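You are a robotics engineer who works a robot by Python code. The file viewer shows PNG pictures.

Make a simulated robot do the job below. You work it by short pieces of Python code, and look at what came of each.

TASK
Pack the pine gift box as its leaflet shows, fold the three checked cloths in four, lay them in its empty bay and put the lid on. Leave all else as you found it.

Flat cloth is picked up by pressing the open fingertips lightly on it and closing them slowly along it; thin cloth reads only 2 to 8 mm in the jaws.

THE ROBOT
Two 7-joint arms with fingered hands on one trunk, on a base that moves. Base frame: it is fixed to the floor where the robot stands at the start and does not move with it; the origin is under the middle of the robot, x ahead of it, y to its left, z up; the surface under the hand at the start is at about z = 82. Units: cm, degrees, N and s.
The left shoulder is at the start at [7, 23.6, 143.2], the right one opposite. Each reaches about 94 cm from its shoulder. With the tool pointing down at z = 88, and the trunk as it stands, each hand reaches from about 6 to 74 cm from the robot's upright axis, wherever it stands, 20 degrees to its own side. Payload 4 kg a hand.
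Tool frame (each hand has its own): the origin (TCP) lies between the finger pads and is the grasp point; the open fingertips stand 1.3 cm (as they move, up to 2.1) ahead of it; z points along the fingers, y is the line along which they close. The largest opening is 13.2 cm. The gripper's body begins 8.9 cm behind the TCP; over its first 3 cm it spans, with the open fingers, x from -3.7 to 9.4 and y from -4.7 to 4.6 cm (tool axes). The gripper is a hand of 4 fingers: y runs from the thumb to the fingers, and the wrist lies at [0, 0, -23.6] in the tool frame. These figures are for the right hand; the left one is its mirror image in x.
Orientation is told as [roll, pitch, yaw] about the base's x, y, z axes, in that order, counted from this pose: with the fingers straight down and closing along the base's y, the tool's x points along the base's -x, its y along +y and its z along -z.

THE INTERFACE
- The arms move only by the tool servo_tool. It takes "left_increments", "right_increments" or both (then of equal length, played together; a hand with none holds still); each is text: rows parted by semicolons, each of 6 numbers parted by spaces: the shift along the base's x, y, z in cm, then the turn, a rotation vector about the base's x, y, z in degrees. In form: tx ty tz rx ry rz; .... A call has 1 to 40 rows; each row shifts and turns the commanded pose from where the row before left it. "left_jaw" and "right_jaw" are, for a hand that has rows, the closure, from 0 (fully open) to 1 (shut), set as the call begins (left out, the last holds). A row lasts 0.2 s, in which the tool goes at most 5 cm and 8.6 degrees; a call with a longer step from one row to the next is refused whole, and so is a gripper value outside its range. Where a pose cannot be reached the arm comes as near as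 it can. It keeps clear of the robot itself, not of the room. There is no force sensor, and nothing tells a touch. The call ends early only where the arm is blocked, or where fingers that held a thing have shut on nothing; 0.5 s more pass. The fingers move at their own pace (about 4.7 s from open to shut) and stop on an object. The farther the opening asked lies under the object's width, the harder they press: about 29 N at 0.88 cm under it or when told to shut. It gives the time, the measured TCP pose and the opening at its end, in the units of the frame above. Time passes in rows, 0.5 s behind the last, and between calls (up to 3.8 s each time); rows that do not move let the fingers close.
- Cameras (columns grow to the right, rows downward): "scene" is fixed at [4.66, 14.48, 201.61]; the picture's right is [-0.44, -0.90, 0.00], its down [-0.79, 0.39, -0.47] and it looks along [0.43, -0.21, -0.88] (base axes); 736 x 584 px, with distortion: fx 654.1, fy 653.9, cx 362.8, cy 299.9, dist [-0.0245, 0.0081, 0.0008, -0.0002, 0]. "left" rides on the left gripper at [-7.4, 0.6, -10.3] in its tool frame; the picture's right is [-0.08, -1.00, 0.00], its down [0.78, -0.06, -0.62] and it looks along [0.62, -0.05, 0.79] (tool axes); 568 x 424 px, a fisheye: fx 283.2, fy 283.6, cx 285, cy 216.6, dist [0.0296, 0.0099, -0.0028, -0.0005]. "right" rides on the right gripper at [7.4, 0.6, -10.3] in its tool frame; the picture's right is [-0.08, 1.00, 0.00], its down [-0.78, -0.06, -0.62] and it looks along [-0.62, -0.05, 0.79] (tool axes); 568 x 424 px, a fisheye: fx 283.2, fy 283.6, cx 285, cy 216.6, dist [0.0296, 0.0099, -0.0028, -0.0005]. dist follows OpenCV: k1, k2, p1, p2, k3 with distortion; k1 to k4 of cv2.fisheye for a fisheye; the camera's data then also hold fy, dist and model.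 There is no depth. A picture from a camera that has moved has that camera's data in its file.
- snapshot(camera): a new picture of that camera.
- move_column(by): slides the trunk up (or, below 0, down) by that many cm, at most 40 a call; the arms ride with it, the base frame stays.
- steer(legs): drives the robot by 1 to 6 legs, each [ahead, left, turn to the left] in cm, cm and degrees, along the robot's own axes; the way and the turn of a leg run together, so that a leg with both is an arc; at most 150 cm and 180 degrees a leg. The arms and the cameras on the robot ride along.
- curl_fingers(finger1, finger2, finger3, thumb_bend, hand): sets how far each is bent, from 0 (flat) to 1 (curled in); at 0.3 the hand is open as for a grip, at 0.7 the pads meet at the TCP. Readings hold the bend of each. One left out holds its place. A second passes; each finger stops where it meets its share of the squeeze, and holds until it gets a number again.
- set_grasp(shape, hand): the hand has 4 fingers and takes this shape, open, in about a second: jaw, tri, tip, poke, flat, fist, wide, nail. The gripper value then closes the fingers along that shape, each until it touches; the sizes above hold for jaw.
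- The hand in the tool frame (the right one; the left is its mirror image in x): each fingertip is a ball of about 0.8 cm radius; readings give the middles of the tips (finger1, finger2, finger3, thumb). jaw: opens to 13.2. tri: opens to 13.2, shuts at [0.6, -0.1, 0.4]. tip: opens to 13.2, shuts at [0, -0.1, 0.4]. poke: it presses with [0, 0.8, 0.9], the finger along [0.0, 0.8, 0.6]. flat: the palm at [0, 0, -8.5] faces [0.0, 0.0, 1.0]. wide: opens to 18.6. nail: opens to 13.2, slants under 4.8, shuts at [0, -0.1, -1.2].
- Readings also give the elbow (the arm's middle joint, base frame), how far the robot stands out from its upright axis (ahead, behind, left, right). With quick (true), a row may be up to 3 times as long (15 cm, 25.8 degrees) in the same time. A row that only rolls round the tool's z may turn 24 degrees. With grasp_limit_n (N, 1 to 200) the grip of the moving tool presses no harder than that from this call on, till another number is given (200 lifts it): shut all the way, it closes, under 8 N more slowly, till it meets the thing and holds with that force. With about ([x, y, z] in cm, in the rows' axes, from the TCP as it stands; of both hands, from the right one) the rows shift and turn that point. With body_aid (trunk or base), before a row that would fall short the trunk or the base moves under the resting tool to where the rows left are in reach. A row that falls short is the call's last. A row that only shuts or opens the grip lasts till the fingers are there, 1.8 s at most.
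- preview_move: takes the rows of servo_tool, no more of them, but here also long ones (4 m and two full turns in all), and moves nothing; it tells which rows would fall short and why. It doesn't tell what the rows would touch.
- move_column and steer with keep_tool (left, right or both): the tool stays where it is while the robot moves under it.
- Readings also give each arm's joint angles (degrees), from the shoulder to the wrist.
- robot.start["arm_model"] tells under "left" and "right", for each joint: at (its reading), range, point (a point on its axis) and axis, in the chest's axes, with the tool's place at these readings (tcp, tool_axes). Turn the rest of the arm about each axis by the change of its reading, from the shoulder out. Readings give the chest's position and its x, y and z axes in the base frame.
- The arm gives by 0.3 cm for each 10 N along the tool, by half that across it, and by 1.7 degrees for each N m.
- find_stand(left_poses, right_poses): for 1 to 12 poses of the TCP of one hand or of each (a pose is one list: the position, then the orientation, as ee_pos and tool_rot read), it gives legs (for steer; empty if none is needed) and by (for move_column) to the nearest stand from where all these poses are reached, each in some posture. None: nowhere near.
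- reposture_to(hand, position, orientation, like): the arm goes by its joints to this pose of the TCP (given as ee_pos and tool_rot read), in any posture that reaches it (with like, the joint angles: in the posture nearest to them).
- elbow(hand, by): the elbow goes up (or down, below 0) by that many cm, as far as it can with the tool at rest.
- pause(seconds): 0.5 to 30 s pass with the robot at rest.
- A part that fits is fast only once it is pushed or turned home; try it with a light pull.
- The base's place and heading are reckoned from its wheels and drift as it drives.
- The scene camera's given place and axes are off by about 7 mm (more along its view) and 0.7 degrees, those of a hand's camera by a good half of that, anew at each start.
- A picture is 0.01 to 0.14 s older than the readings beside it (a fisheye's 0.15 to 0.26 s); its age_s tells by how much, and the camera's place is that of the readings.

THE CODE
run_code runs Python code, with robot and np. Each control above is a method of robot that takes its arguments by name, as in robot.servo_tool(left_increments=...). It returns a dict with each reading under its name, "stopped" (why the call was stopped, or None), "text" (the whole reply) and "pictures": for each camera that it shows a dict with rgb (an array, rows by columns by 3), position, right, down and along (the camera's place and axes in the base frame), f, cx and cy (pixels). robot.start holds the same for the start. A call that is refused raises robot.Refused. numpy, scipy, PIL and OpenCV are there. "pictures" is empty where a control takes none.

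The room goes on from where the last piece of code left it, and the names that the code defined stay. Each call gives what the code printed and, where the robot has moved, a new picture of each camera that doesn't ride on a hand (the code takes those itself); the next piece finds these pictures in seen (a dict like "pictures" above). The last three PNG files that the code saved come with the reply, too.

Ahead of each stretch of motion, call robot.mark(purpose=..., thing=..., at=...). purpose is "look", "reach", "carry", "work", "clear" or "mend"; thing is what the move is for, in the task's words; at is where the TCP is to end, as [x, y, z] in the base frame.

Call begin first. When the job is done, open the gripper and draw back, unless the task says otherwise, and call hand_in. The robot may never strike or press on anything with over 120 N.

Request:
begin()

```text
The code runs in /workdir/runs/start0.
clock: 0.0
left_ee_pos: [38.53, 40.57, 104.75]
left_tool_rot: [0.0, -0.4, -0.2]
left_opening: 13.18
left_shape: jaw
left_bend: [0.3, 0.3, 0.3, 0.3]
left_fingertips: [[-2.33, 7.37, 0.45], [-0.03, 7.29, 0.45], [2.27, 7.46, 0.53], [-0.03, -7.59, 0.5]]
left_joint angles: [-40.2, 121.2, 8.1, 123.5, -47.3, 1.2, -132.5]
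left_elbow: [21.21, 53.0, 155.19]
right_ee_pos: [48.2, -7.36, 98.45]
right_tool_rot: [0.1, -0.3, 0.2]
right_opening: 13.2
right_shape: jaw
right_bend: [0.3, 0.3, 0.3, 0.3]
right_fingertips: [[2.31, 7.38, 0.54], [0.06, 7.41, 0.47], [-2.24, 7.43, 0.55], [0.04, -7.54, 0.4]]
right_joint angles: [9.9, -6.7, -17.5, 103.7, -7.9, -114.9, -64.6]
right_elbow: [15.8, -18.6, 109.8]
trunk travel left (down, up): [-91.1, 2.9]
robot x, y, heading: [0.31, 0.0, 0.1]
stands out: [53.0, 29.0, 62.0, 30.0]
chest position: [0.38, 0.25, 143.15]
chest axes: [[1.0, 0.0, -0.0026], [0.0, 1.0, -0.0016], [0.0026, 0.0016, 1.0]]
at 0 s; pictures: scene
```

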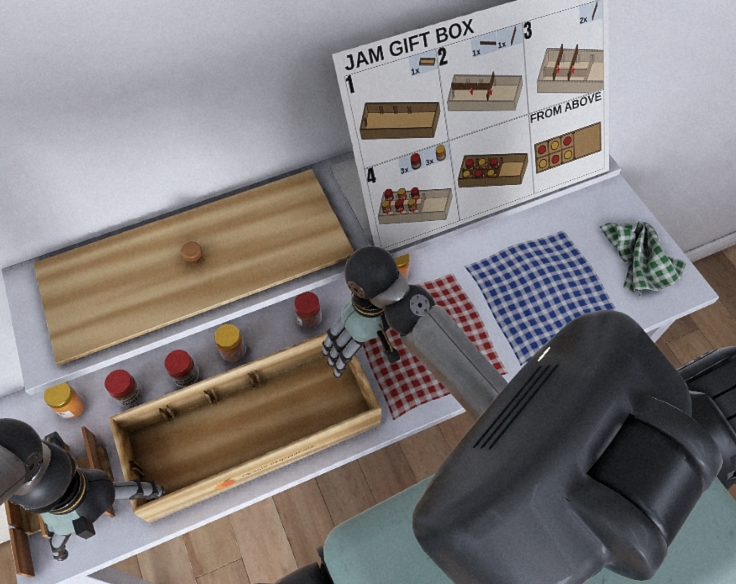

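```python
from PIL import Image
import cv2, json
print(robot.start.keys())
print(json.dumps(robot.start['arm_model'])[:4000])
S=robot.snapshot(camera='scene'); L=robot.snapshot(camera='left'); R=robot.snapshot(camera='right')
for n,r in (('scene',S),('left',L),('right',R)):
    p=r['pictures'][n]
    print({k:v for k,v in p.items() if k!='rgb'})
def sv(name,img,box=None,s=1):
    im=Image.fromarray(np.asarray(img).astype(np.uint8))
    if box: im=im.crop(box)
    if s!=1: im=im.resize((int(im.width*s),int(im.height*s)),Image.LANCZOS)
    im.save(name)
sv('a.png',S['pictures']['scene']['rgb'],(320,0,630,260),4.5)
sv('b.png',L['pictures']['left']['rgb'],None,2)
sv('c.png',R['pictures']['right']['rgb'],None,2)
```

```text
dict_keys(['stopped', 'text', 'clock', 'left_ee_pos', 'left_tool_rot', 'left_opening', 'left_shape', 'left_bend', 'left_fingertips', 'left_joint angles', 'left_elbow', 'right_ee_pos', 'right_tool_rot', 'right_opening', 'right_shape', 'right_bend', 'right_fingertips', 'right_joint angles', 'right_elbow', 'trunk travel left (down, up)', 'robot x, y, heading', 'stands out', 'chest position', 'chest axes', 'pictures', 'arm_model'])
{"left": {"at": [-40.18, 121.22, 8.09, 123.51, -47.31, 1.15, -132.49], "range": [[-66.0, 170.0], [-23.0, 147.0], [-147.0, 147.0], [2.0, 144.0], [-84.0, 84.0], [-115.0, 115.0], [-172.0, 172.0]], "point": [[6.62, 16.0, 0.07], [6.62, 23.32, 0.08], [10.1, 32.23, 4.23], [20.83, 52.78, 12.21], [37.51, 39.99, -6.58], [37.71, 40.13, -14.43], [37.78, 40.15, -19.93]], "axis": [[0.0, -1.0, -0.0016], [0.7657, 0.001, -0.6432], [-0.3334, -0.8545, -0.3983], [-0.4369, 0.5144, -0.738], [-0.7392, -0.6727, -0.0313], [-0.6729, 0.7397, -0.0049], [-0.0116, -0.0039, 0.9999]], "slides": [false, false, false, false, false, false, false], "tcp": [37.99, 40.22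, -38.06], "tool_axes": [[-0.9999, 0.0034, -0.0116], [0.0034, 1.0, 0.004], [0.0116, 0.0039, -0.9999]]}, "right": {"at": [9.87, -6.69, -17.48, 103.73, -7.91, -114.87, -64.63], "range": [[-66.0, 170.0], [-23.0, 147.0], [-147.0, 147.0], [2.0, 144.0], [-84.0, 84.0], [-115.0, 115.0], [-172.0, 172.0]], "point": [[6.62, -16.46, 0.02], [6.62, -23.78, 0.01], [8.42, -22.55, -10.18], [15.56, -18.75, -33.33], [41.03, -10.84, -24.19], [47.41, -7.78, -20.8], [47.47, -7.76, -26.3]], "axis": [[0.0, -1.0, -0.0016], [-0.9847, 0.0003, -0.174], [0.1728, 0.118, -0.9779], [0.3151, -0.9472, -0.0586], [0.3894, 0.1854, -0.9022], [0.4312, -0.9023, 0.0007], [0.011, 0.0045, -0.9999]], "slides": [false, false, false, false, false, false, false], "tcp": [47.67, -7.68, -44.44], "tool_axes": [[-0.9999, -0.003, -0.011], [-0.003, 1.0, 0.0045], [0.011, 0.0045, -0.9999]]}}
{'position': array([  4.66,  14.48, 201.61]), 'right': array([-0.4387, -0.8986,  0.    ]), 'down': array([-0.7911,  0.3862, -0.4744]), 'along': array([ 0.4263, -0.2081, -0.8803]), 'f': 654.1, 'cx': 362.8, 'cy': 299.9, 'fy': 653.9, 'dist': array([-0.0245,  0.0081,  0.0008, -0.0002,  0.    ]), 'model': 'radial', 'age_s': 0.128}
{'position': array([ 45.98,  41.01, 115.1 ]), 'right': array([ 7.350e-02, -9.973e-01,  9.000e-04]), 'down': array([-0.7897, -0.0577,  0.6106]), 'along': array([-0.609 , -0.0456, -0.7918]), 'f': 283.2, 'cx': 285.0, 'cy': 216.6, 'fy': 283.6, 'dist': array([ 0.0296,  0.0099, -0.0028, -0.0005]), 'model': 'fisheye', 'age_s': 0.22}
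{'position': array([ 40.75,  -6.88, 108.66]), 'right': array([7.490e-02, 9.972e-01, 8.000e-04]), 'down': array([ 0.7806, -0.0591,  0.6223]), 'along': array([ 0.6206, -0.046 , -0.7828]), 'f': 283.2, 'cx': 285.0, 'cy': 216.6, 'fy': 283.6, 'dist': array([ 0.0296,  0.0099, -0.0028, -0.0005]), 'model': 'fisheye', 'age_s': 0.203}
at 0 s; pictures: a.png, b.png, c.png
```

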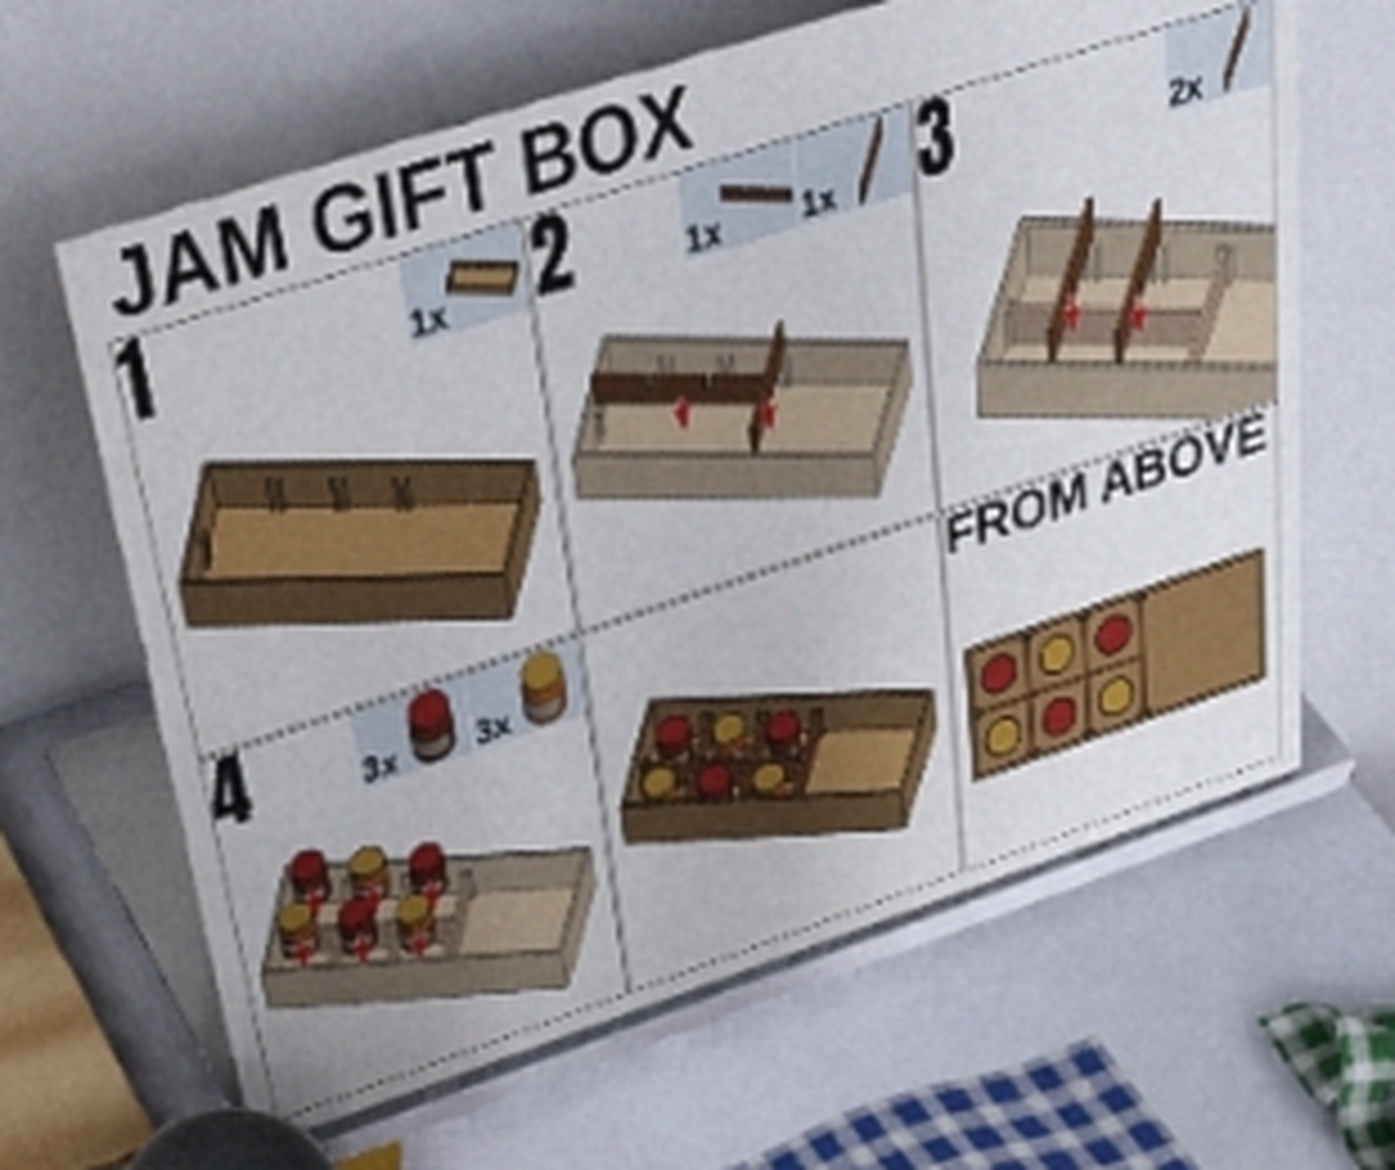

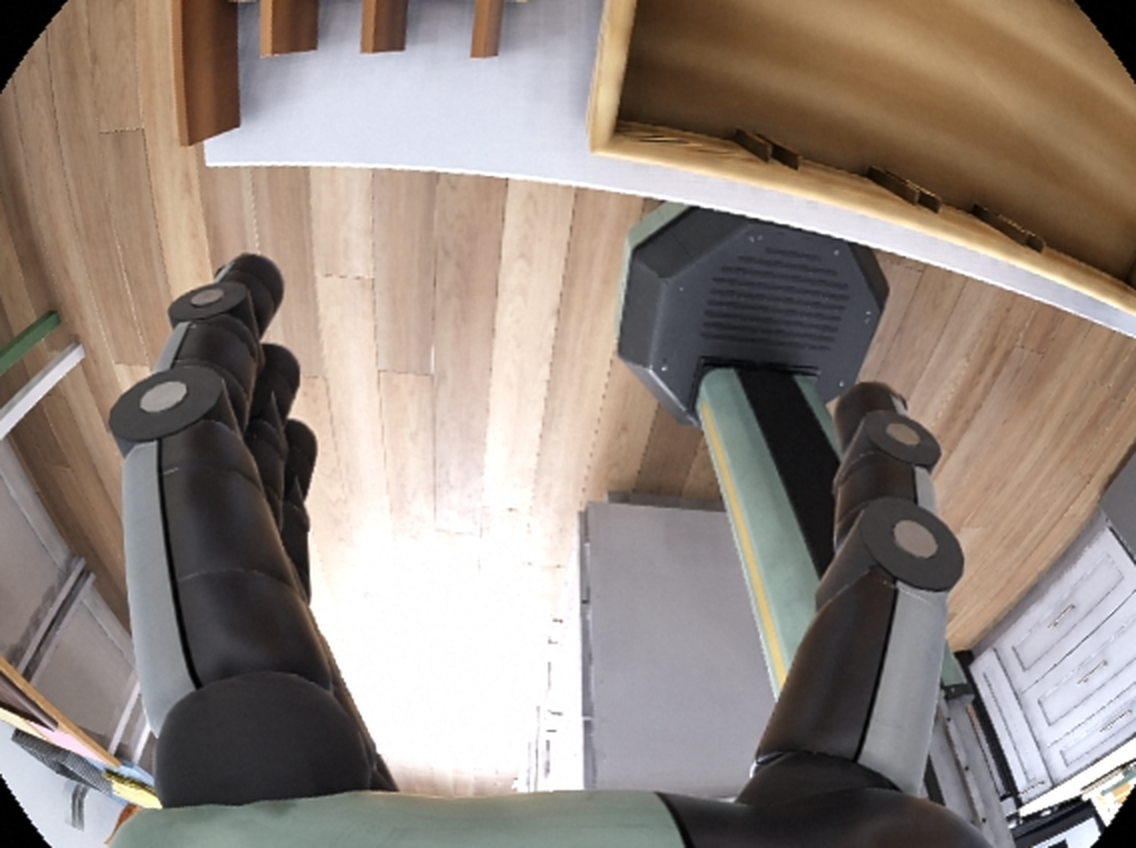

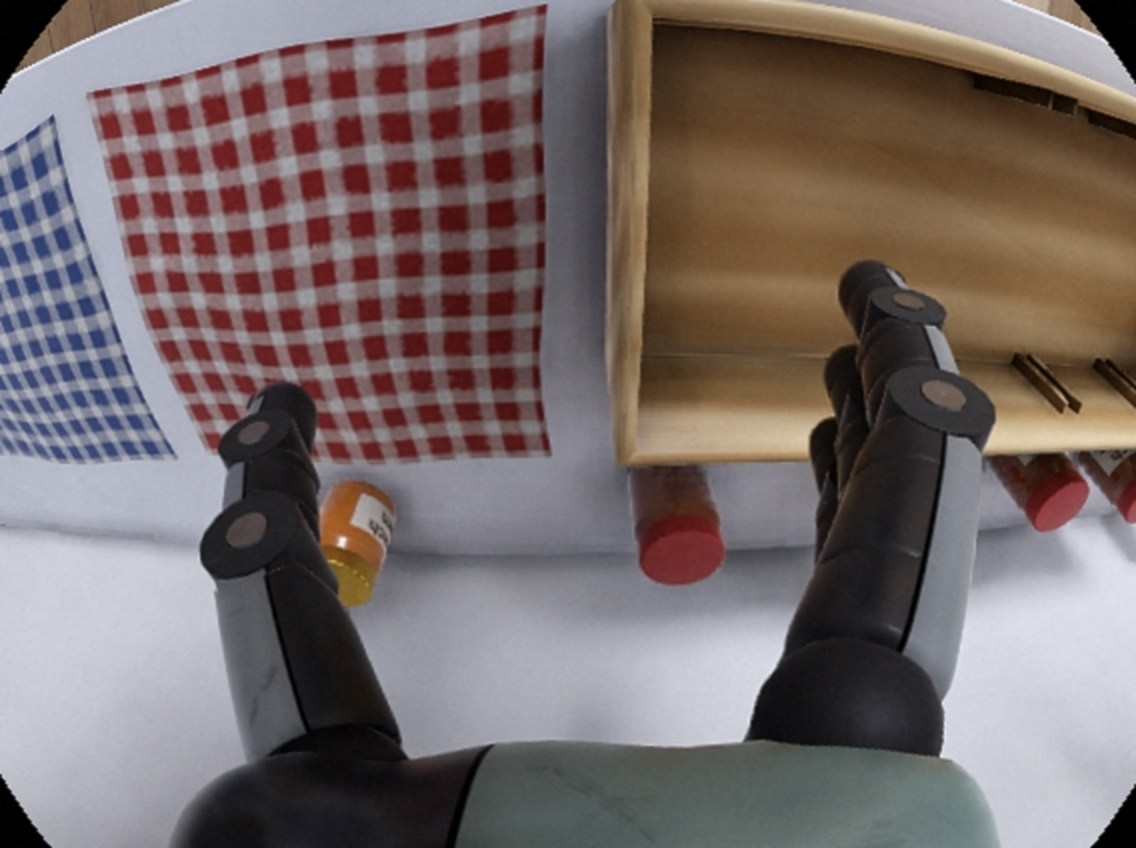

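```python
s0=S['pictures']['scene']; l0=L['pictures']['left']; r0=R['pictures']['right']
# average several still pictures to lower the grain
def avg(cam,n=6):
    ps=[robot.snapshot(camera=cam)['pictures'][cam] for i in range(n)]
    p=dict(ps[-1]); p['rgb']=np.mean([q['rgb'].astype(float) for q in ps],0).round().astype(np.uint8); return p
s0=avg('scene',8)
sv('a.png',s0['rgb'],(0,350,260,584),5)
sv('b.png',s0['rgb'],(200,230,480,500),4.5)
sv('c.png',s0['rgb'],(440,170,736,400),4.5)
```

```text
at 0 s; pictures: a.png, b.png, c.png
```

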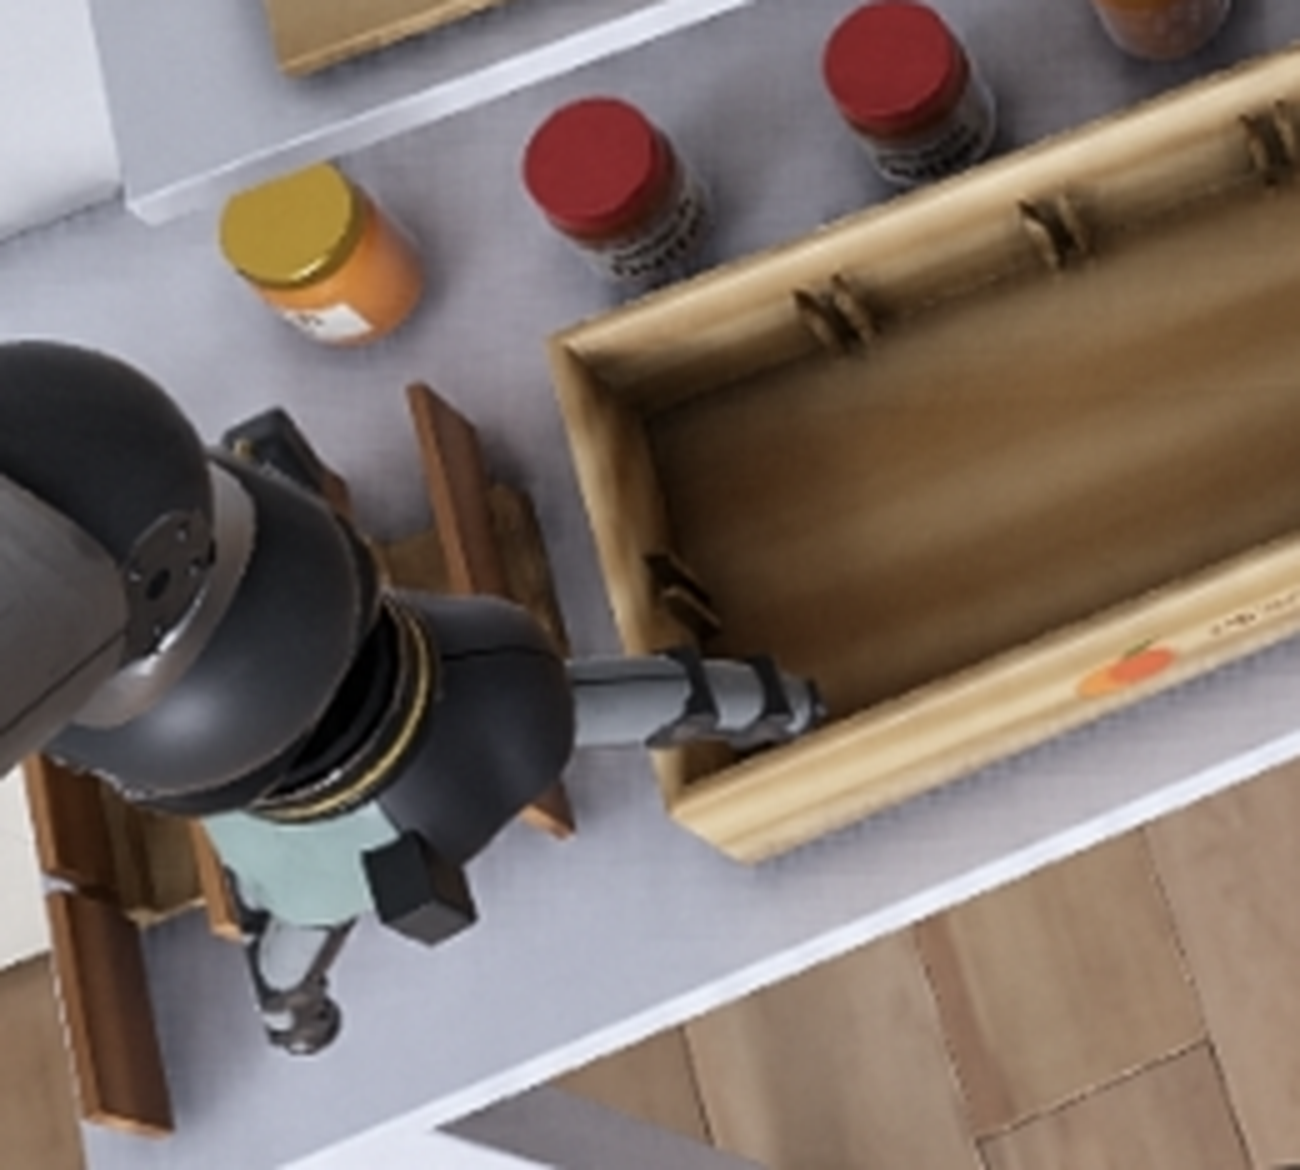

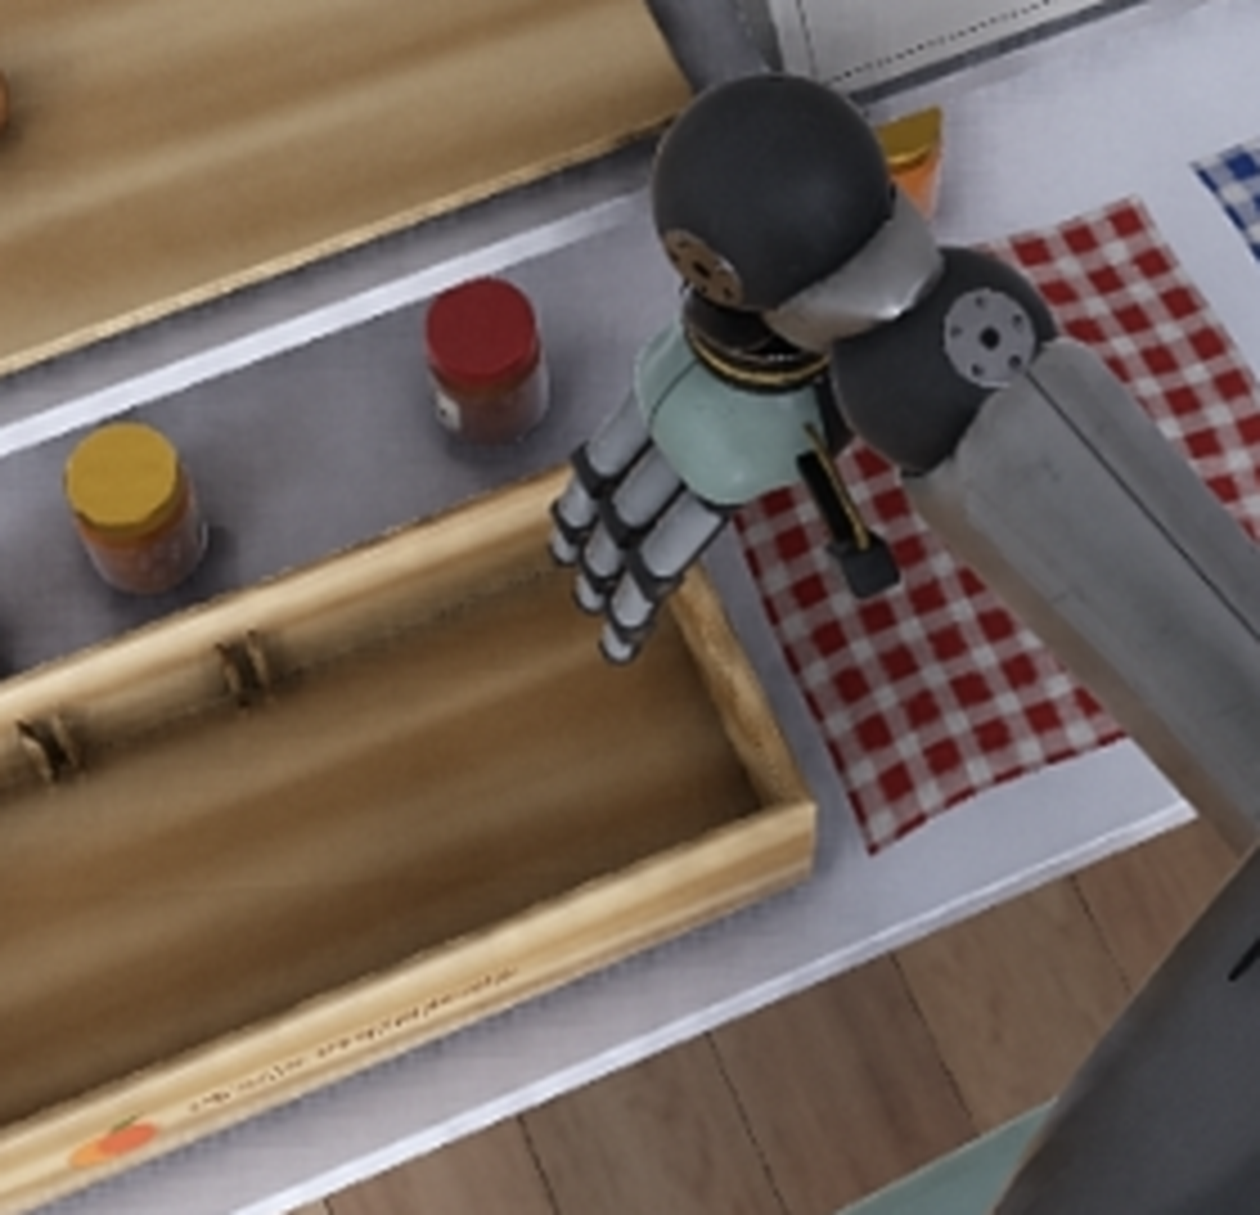

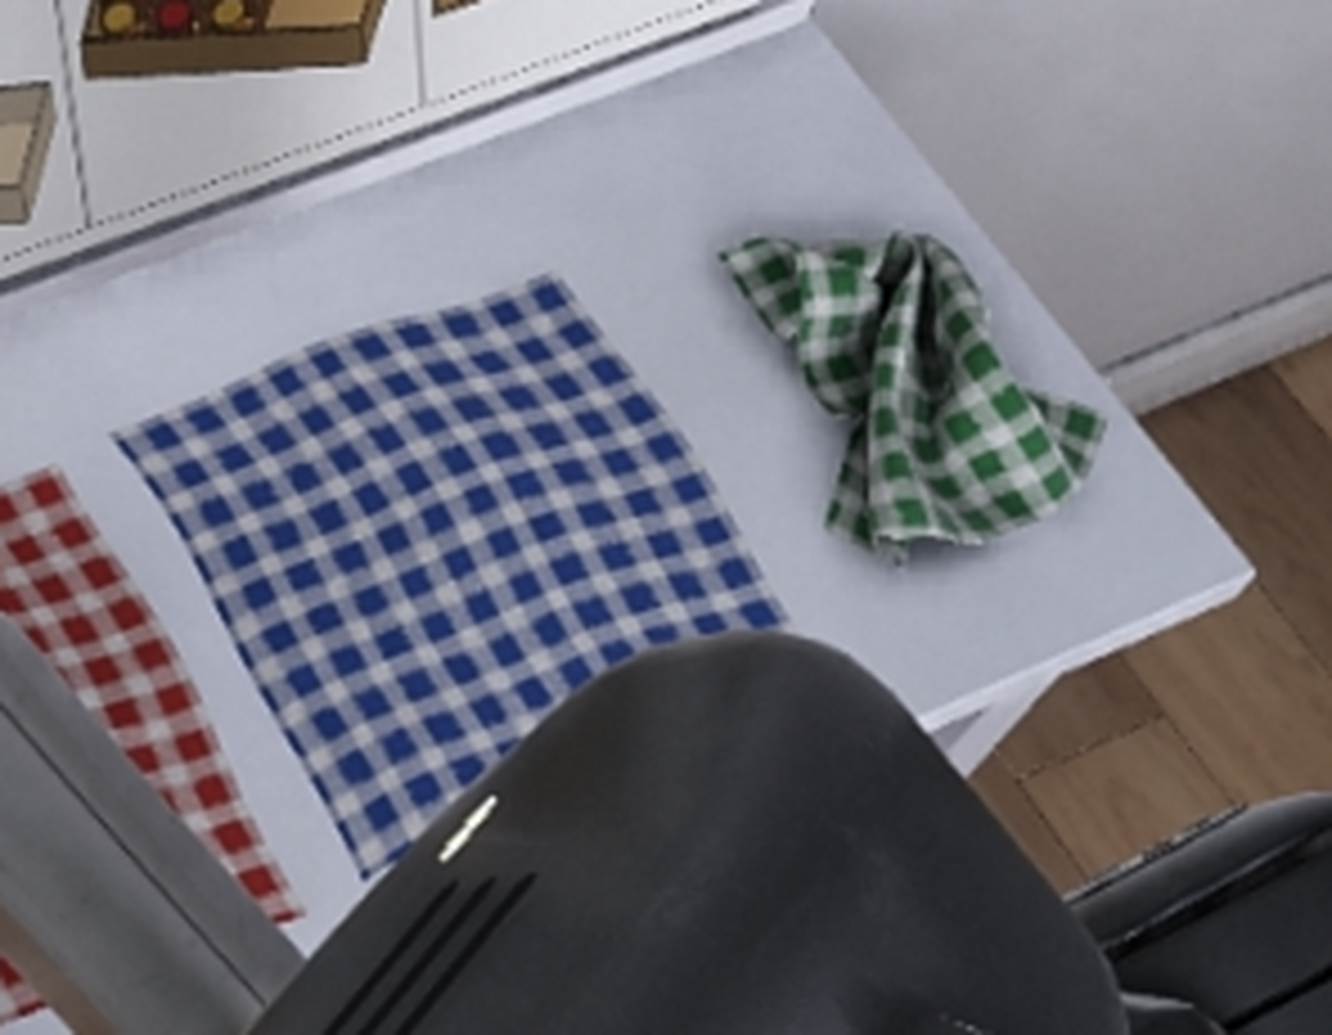

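```python
from scipy.spatial.transform import Rotation as Rot
from scipy.optimize import least_squares
from PIL import ImageDraw
np.set_printoptions(precision=2,suppress=True,linewidth=160)
def Kof(p): return np.array([[p['f'],0,p['cx']],[0,p['fy'],p['cy']],[0,0,1.]])
def Rof(p): return np.stack([p['right'],p['down'],p['along']],1)
def ray(p,u,v):
    pts=np.array([[[u,v]]],float)
    if p['model']=='fisheye':
        x=(u-p['cx'])/p['f']; y=(v-p['cy'])/p['fy']; td=np.hypot(x,y); k=p['dist']; t=td
        for i in range(20):
            f=t*(1+k[0]*t**2+k[1]*t**4+k[2]*t**6+k[3]*t**8)-td
            d=1+3*k[0]*t**2+5*k[1]*t**4+7*k[2]*t**6+9*k[3]*t**8
            t-=f/d
        dd=np.array([np.sin(t)*x/max(td,1e-9),np.sin(t)*y/max(td,1e-9),np.cos(t)])
    else:
        q=cv2.undistortPoints(pts,Kof(p),np.array(p['dist']))[0,0]; dd=np.array([q[0],q[1],1.])
    d=Rof(p)@dd
    return d/np.linalg.norm(d)
def proj(p,P):
    P=np.asarray(P,float); sh=P.shape[:-1]; P=P.reshape(-1,3)
    c=(P-p['position'])@Rof(p); k=p['dist']
    if p['model']=='fisheye':
        r=np.hypot(c[:,0],c[:,1]); t=np.arctan2(r,c[:,2])
        td=t*(1+k[0]*t**2+k[1]*t**4+k[2]*t**6+k[3]*t**8)
        s=td/np.maximum(r,1e-9); u=c[:,0]*s*p['f']+p['cx']; v=c[:,1]*s*p['fy']+p['cy']
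        u[t>1.5]=-1e4
    else:
        x=c[:,0]/c[:,2]; y=c[:,1]/c[:,2]; r2=x*x+y*y
        rad=1+k[0]*r2+k[1]*r2**2+k[4]*r2**3
        xd=x*rad+2*k[2]*x*y+k[3]*(r2+2*x*x); yd=y*rad+k[2]*(r2+2*y*y)+2*k[3]*x*y
        u=xd*p['f']+p['cx']; v=yd*p['fy']+p['cy']
    return np.stack([u,v],-1).reshape(sh+(2,))
def hit(p,u,v,z,ax=2):
    d=ray(p,u,v); t=(z-p['position'][ax])/d[ax]; return p['position']+t*d
def tri(obs):
    A=np.zeros((3,3)); b=np.zeros(3)
    for p,u,v in obs:
        d=ray(p,u,v); M=np.eye(3)-np.outer(d,d); A+=M; b+=M@p['position']
    X=np.linalg.solve(A,b)
    return X,[round(float(np.linalg.norm(np.cross(X-p['position'],ray(p,u,v)))),2) for p,u,v in obs]
def ortho(p,z,x0,x1,y0,y1,s=20,name=None,grid=5,marks=None):
    # picture: up = +x, left = +y
    xs=x1-(np.arange(int((x1-x0)*s))+.5)/s; ys=y1-(np.arange(int((y1-y0)*s))+.5)/s
    X,Y=np.meshgrid(xs,ys,indexing='ij'); uv=proj(p,np.stack([X,Y,np.full_like(X,z)],-1)).astype(np.float32)
    im=cv2.remap(p['rgb'],uv[...,0],uv[...,1],cv2.INTER_CUBIC)
    if name:
        I=Image.fromarray(im); D=ImageDraw.Draw(I,'RGBA')
        if grid:
            for x in np.arange(np.ceil(x0/grid)*grid,x1,grid):
                D.line([(0,(x1-x)*s),(I.width,(x1-x)*s)],fill=(0,255,255,70)); D.text((2,(x1-x)*s-11),'%g'%x,fill=(255,255,0,255))
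            for y in np.arange(np.ceil(y0/grid)*grid,y1,grid):
                D.line([((y1-y)*s,0),((y1-y)*s,I.height)],fill=(0,255,255,70)); D.text(((y1-y)*s+2,2),'%g'%y,fill=(255,255,0,255))
        for m in (marks or []):
            a,b=(y1-m[1])*s,(x1-m[0])*s; D.ellipse([a-4,b-4,a+4,b+4],outline=(255,0,255,255),width=2)
        I.save(name)
    return im
def crop(p,box,s,name,pts=None,lines=None,gain=1,ticks=10):
    im=np.clip(255*(p['rgb']/255.)**(1/gain),0,255).astype(np.uint8)
    I=Image.fromarray(im).crop(box); I=I.resize((int(I.width*s),int(I.height*s)),Image.BICUBIC); D=ImageDraw.Draw(I,'RGBA')
    f=lambda uv:((uv[0]+.5-box[0])*s,(uv[1]+.5-box[1])*s)
    if ticks:
        for u in range(int(np.ceil(box[0]/ticks)*ticks),box[2],ticks):
            a=f((u,0))[0]; D.line([(a,0),(a,8)],fill=(255,255,0,255)); D.text((a+2,8),str(u),fill=(255,255,0,255))
        for v in range(int(np.ceil(box[1]/ticks)*ticks),box[3],ticks):
            b=f((0,v))[1]; D.line([(0,b),(8,b)],fill=(255,255,0,255)); D.text((10,b-5),str(v),fill=(255,255,0,255))
    for P in (pts if pts is not None else []):
        a,b=f(proj(p,P)); D.ellipse([a-3,b-3,a+3,b+3],outline=(0,255,255,255))
    for l in (lines or []):
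        A,B=np.array(l[0],float),np.array(l[1],float)
        q=[f(x) for x in proj(p,A+np.linspace(0,1,20)[:,None]*(B-A))]; D.line(q,fill=(0,255,255,170))
    I.save(name)
def un(box,s,a,b): return (box[0]+a/s-.5, box[1]+b/s-.5)
ortho(s0,82,20,100,-100,60,9,'a.png')
l0=avg('left'); r0=avg('right')
ortho(r0,82,25,80,-60,30,14,'b.png')
ortho(l0,82,20,50,0,60,22,'c.png')
```

```text
at 0 s; pictures: a.png, b.png, c.png
```

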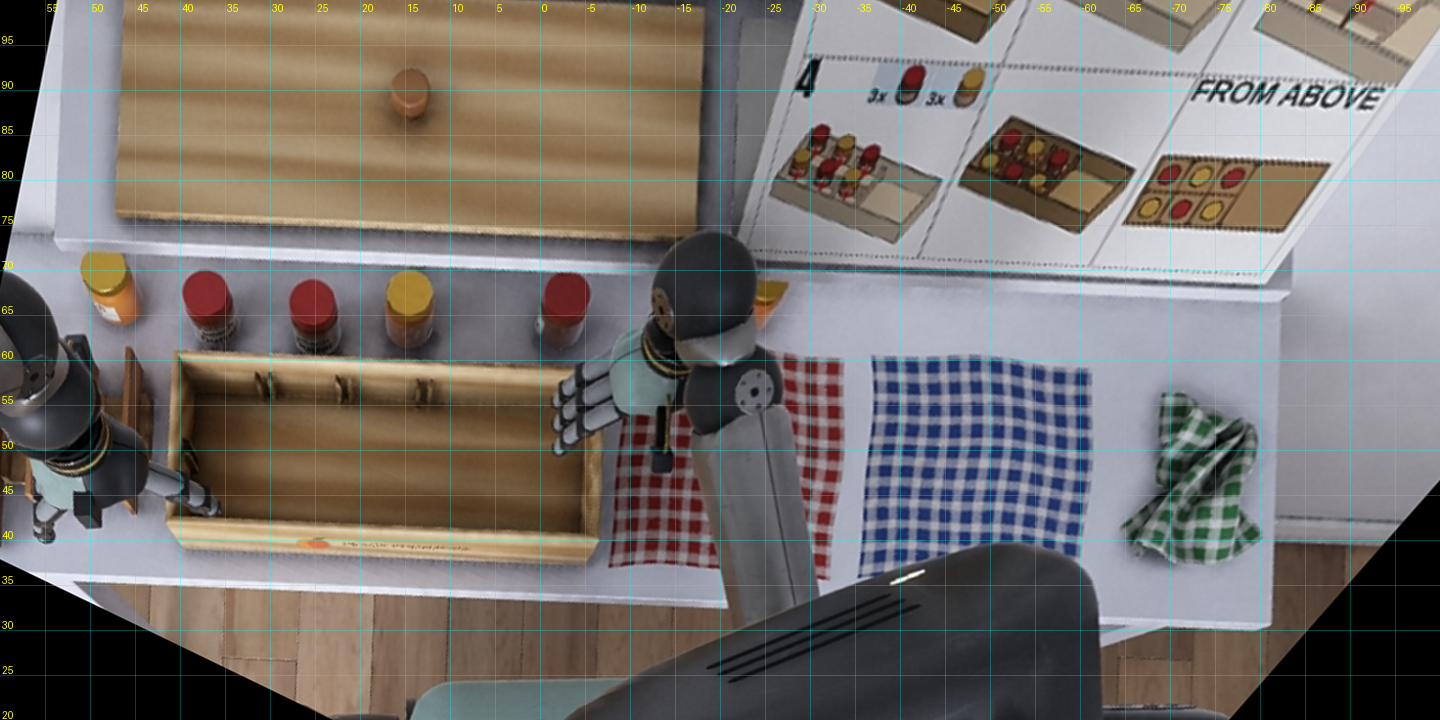

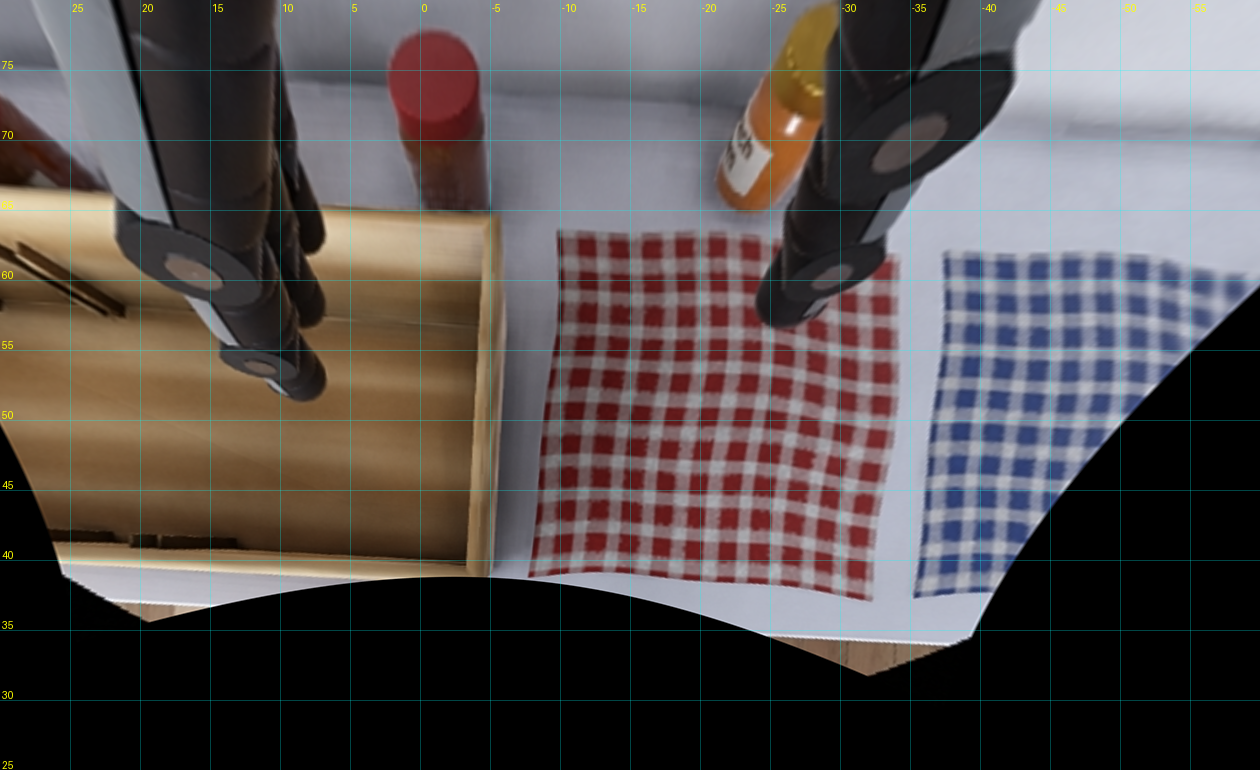

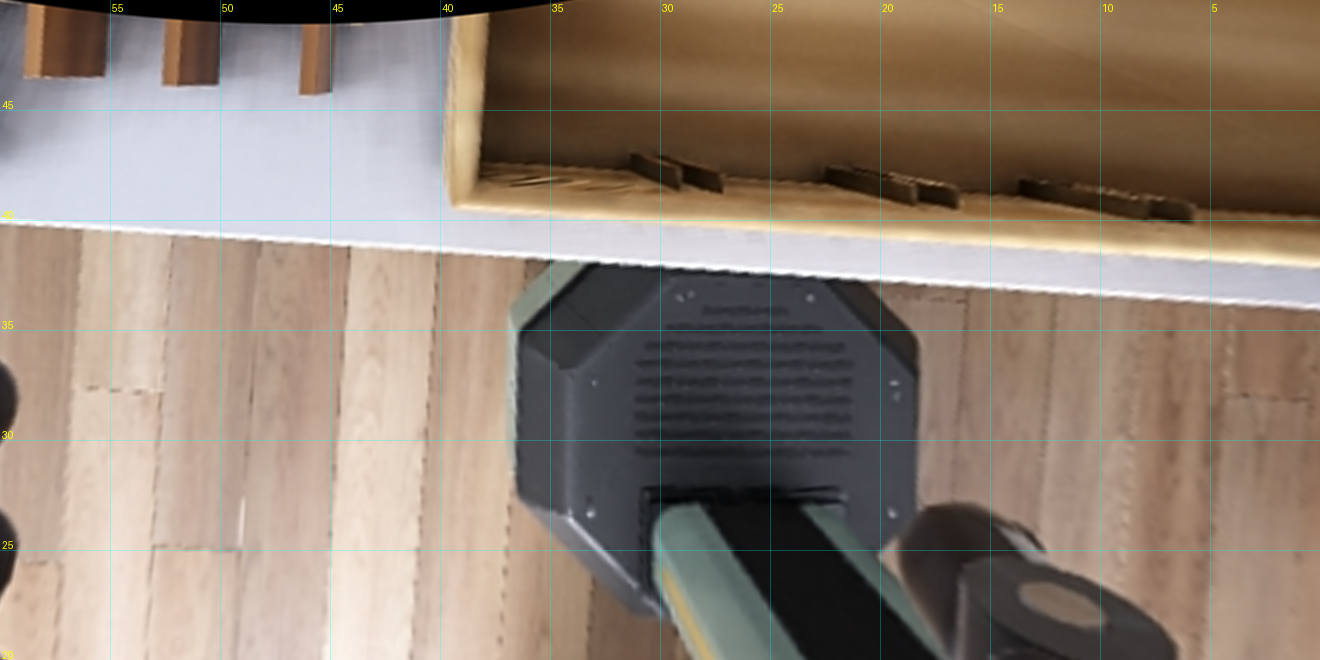

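```python
s0=avg('scene',24)
src=np.float32([[344.5,75.5],[605,-0.5],[604.5,168],[380.5,249]])
dst=np.float32([[20,20],[1480,20],[1480,1020],[20,1020]])
H=cv2.getPerspectiveTransform(src,dst)
w=cv2.warpPerspective(s0['rgb'],H,(1500,1040),flags=cv2.INTER_LANCZOS4)
w=cv2.addWeighted(w,1.8,cv2.GaussianBlur(w,(0,0),5),-0.8,0)
sv('a.png',w)
crop(s0,(0,150,400,420),3.5,'b.png',ticks=20)
r=robot.preview_move(left_increments='16 17 0 0 0 0')
print(r)
```

```text
{'stopped': None, 'text': 'every row is in reach\nleft fingertips at the last pose, as now bent (base frame): [[56.8, 64.8, 104.4], [54.5, 64.9, 104.4], [52.2, 64.9, 104.3], [54.4, 49.8, 104.4]]', 'every row is in reach': '', 'left fingertips at the last pose, as now bent (base frame)': [[56.8, 64.8, 104.4], [54.5, 64.9, 104.4], [52.2, 64.9, 104.3], [54.4, 49.8, 104.4]], 'pictures': {}}
at 0 s; pictures: scene, a.png, b.png
```

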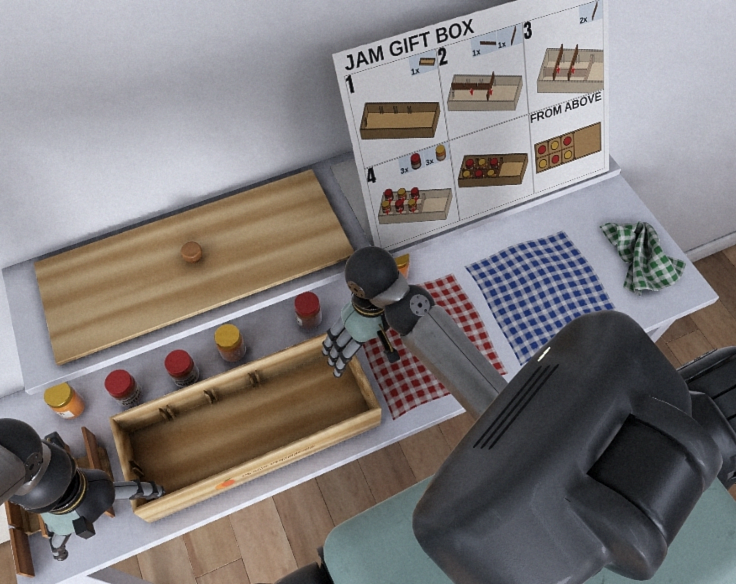

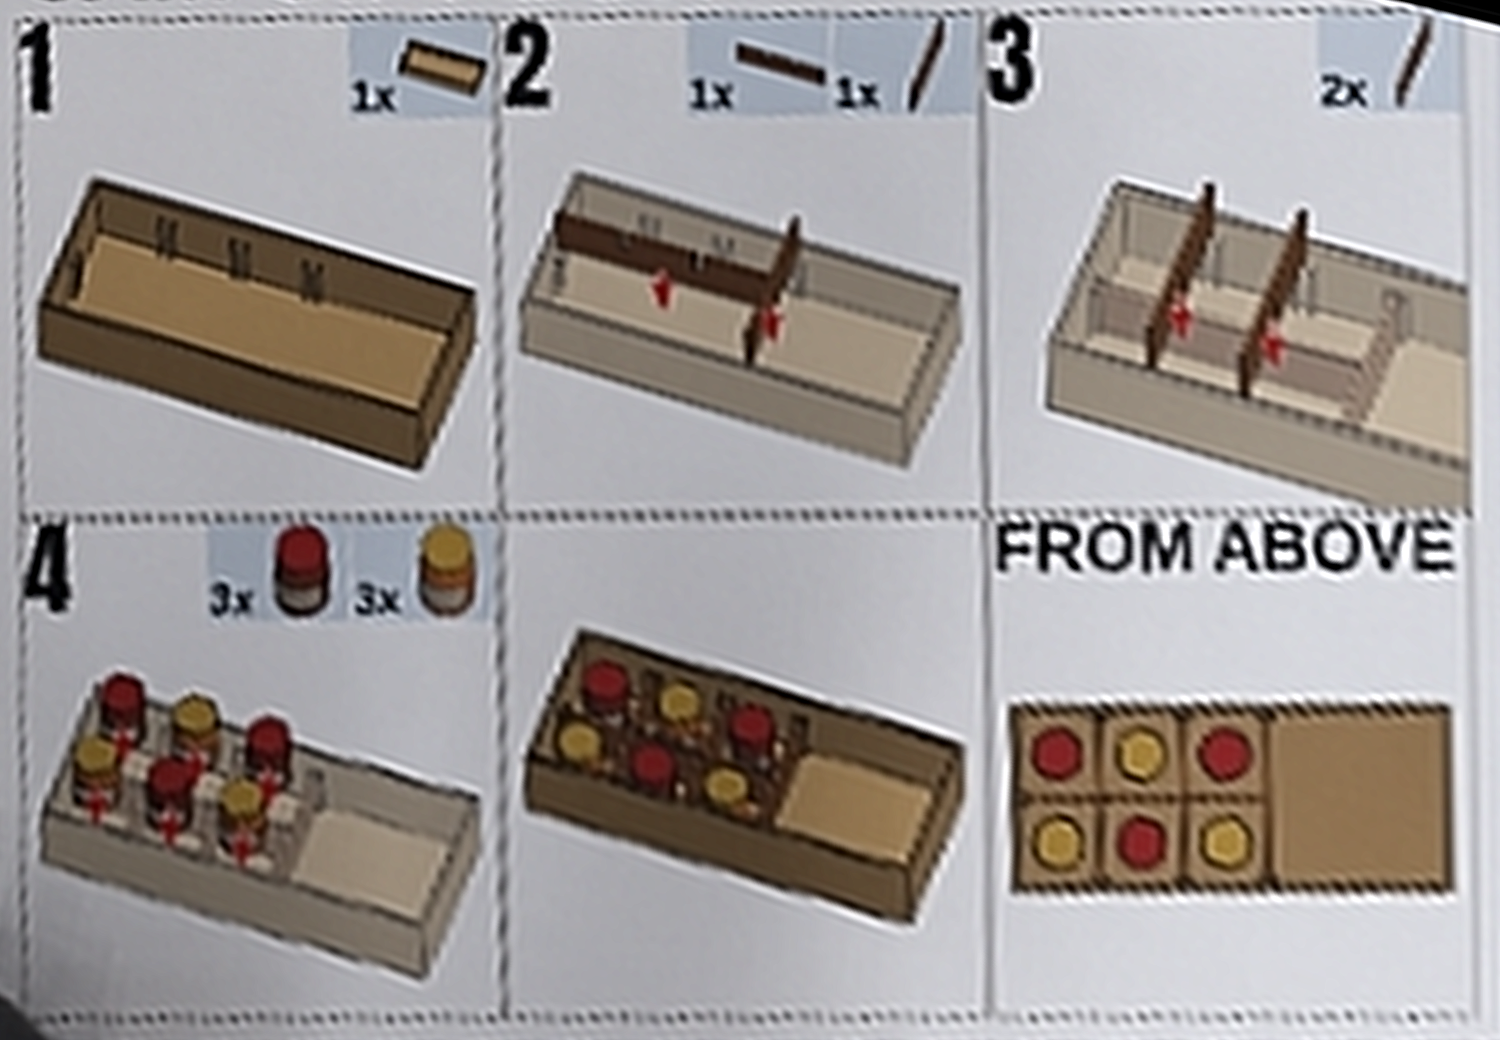

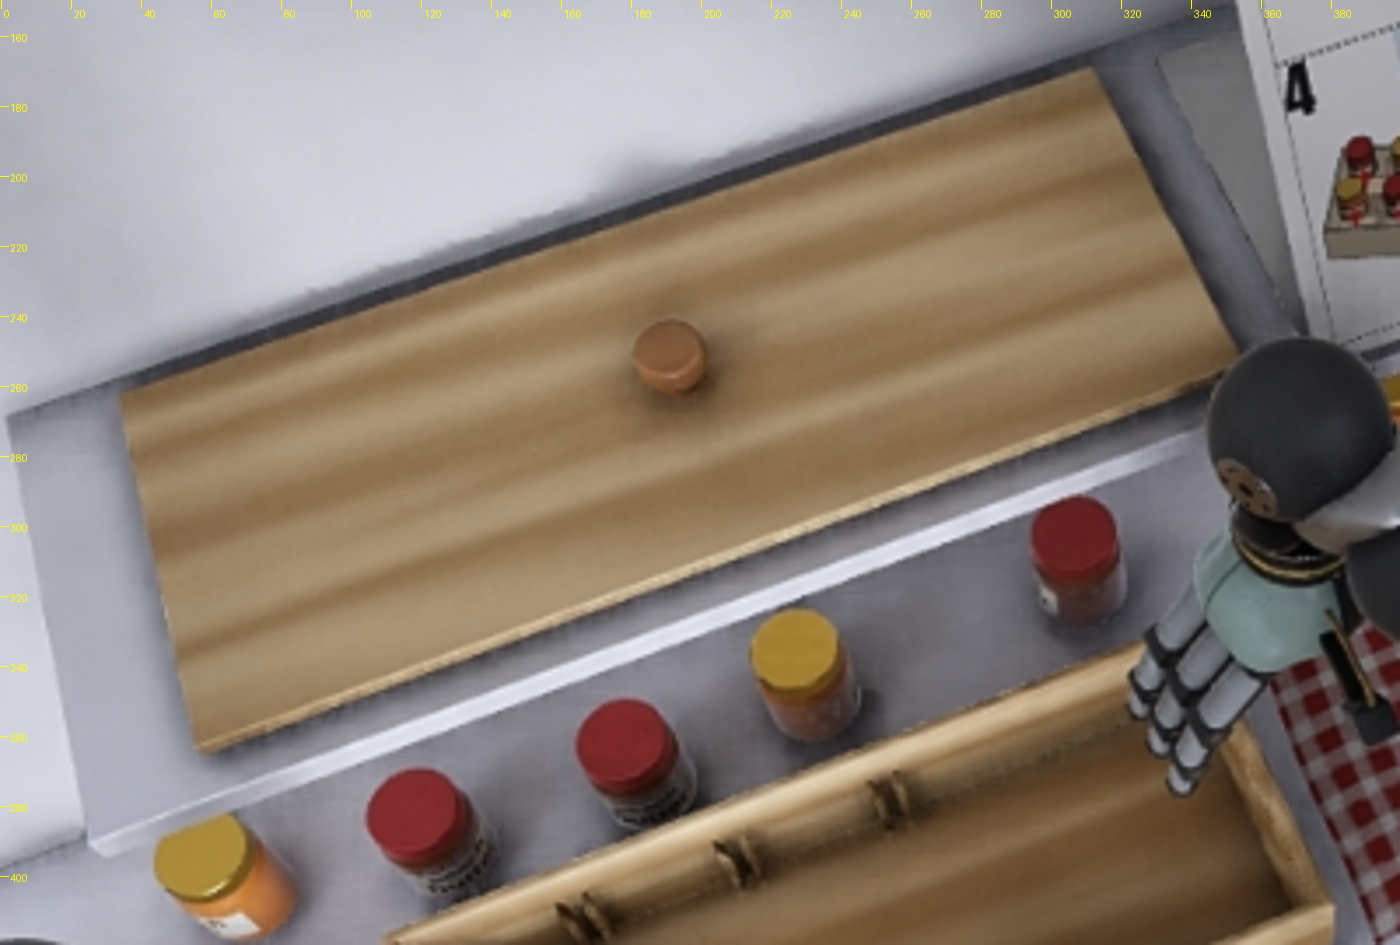

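```python
for nm,uv in (('shelf back-left',(2,268)),('front-left top',(24.5,390.5)),('lid BL',(34,262.5)),('lid BR',(311,168.5)),('lid FR',(353.5,251)),('lid FL',(56,362.5))):
    print(nm,[hit(s0,*uv,z) for z in (112,116,120)])
print('wall',hit(s0,0,397,82),hit(s0,20,388,82))
crop(s0,(90,320,400,540),4.5,'a.png',gain=1.3)
crop(l0,(60,0,568,200),3,'b.png',gain=1.3,ticks=20)
crop(r0,(240,0,568,300),4,'c.png',gain=1.3)
```

```text
shelf back-left [array([ 78.8,  42.9, 112. ]), array([ 75.49,  41.63, 116.  ]), array([ 72.18,  40.36, 120.  ])]
front-left top [array([ 56.22,  44.13, 112.  ]), array([ 53.91,  42.81, 116.  ]), array([ 51.61,  41.49, 120.  ])]
lid BL [array([ 77.55,  38.  , 112.  ]), array([ 74.29,  36.95, 116.  ]), array([ 71.04,  35.9 , 120.  ])]
lid BR [array([ 75.49, -10.02, 112.  ]), array([ 72.33,  -8.93, 116.  ]), array([ 69.16,  -7.83, 120.  ])]
lid FR [array([ 56.82,  -9.3 , 112.  ]), array([ 54.49,  -8.24, 116.  ]), array([ 52.16,  -7.18, 120.  ])]
lid FL [array([ 58.58,  38.92, 112.  ]), array([ 56.17,  37.83, 116.  ]), array([ 53.77,  36.74, 120.  ])]
wall [74.23 58.66 82.  ] [74.38 54.74 82.  ]
at 0 s; pictures: a.png, b.png, c.png
```

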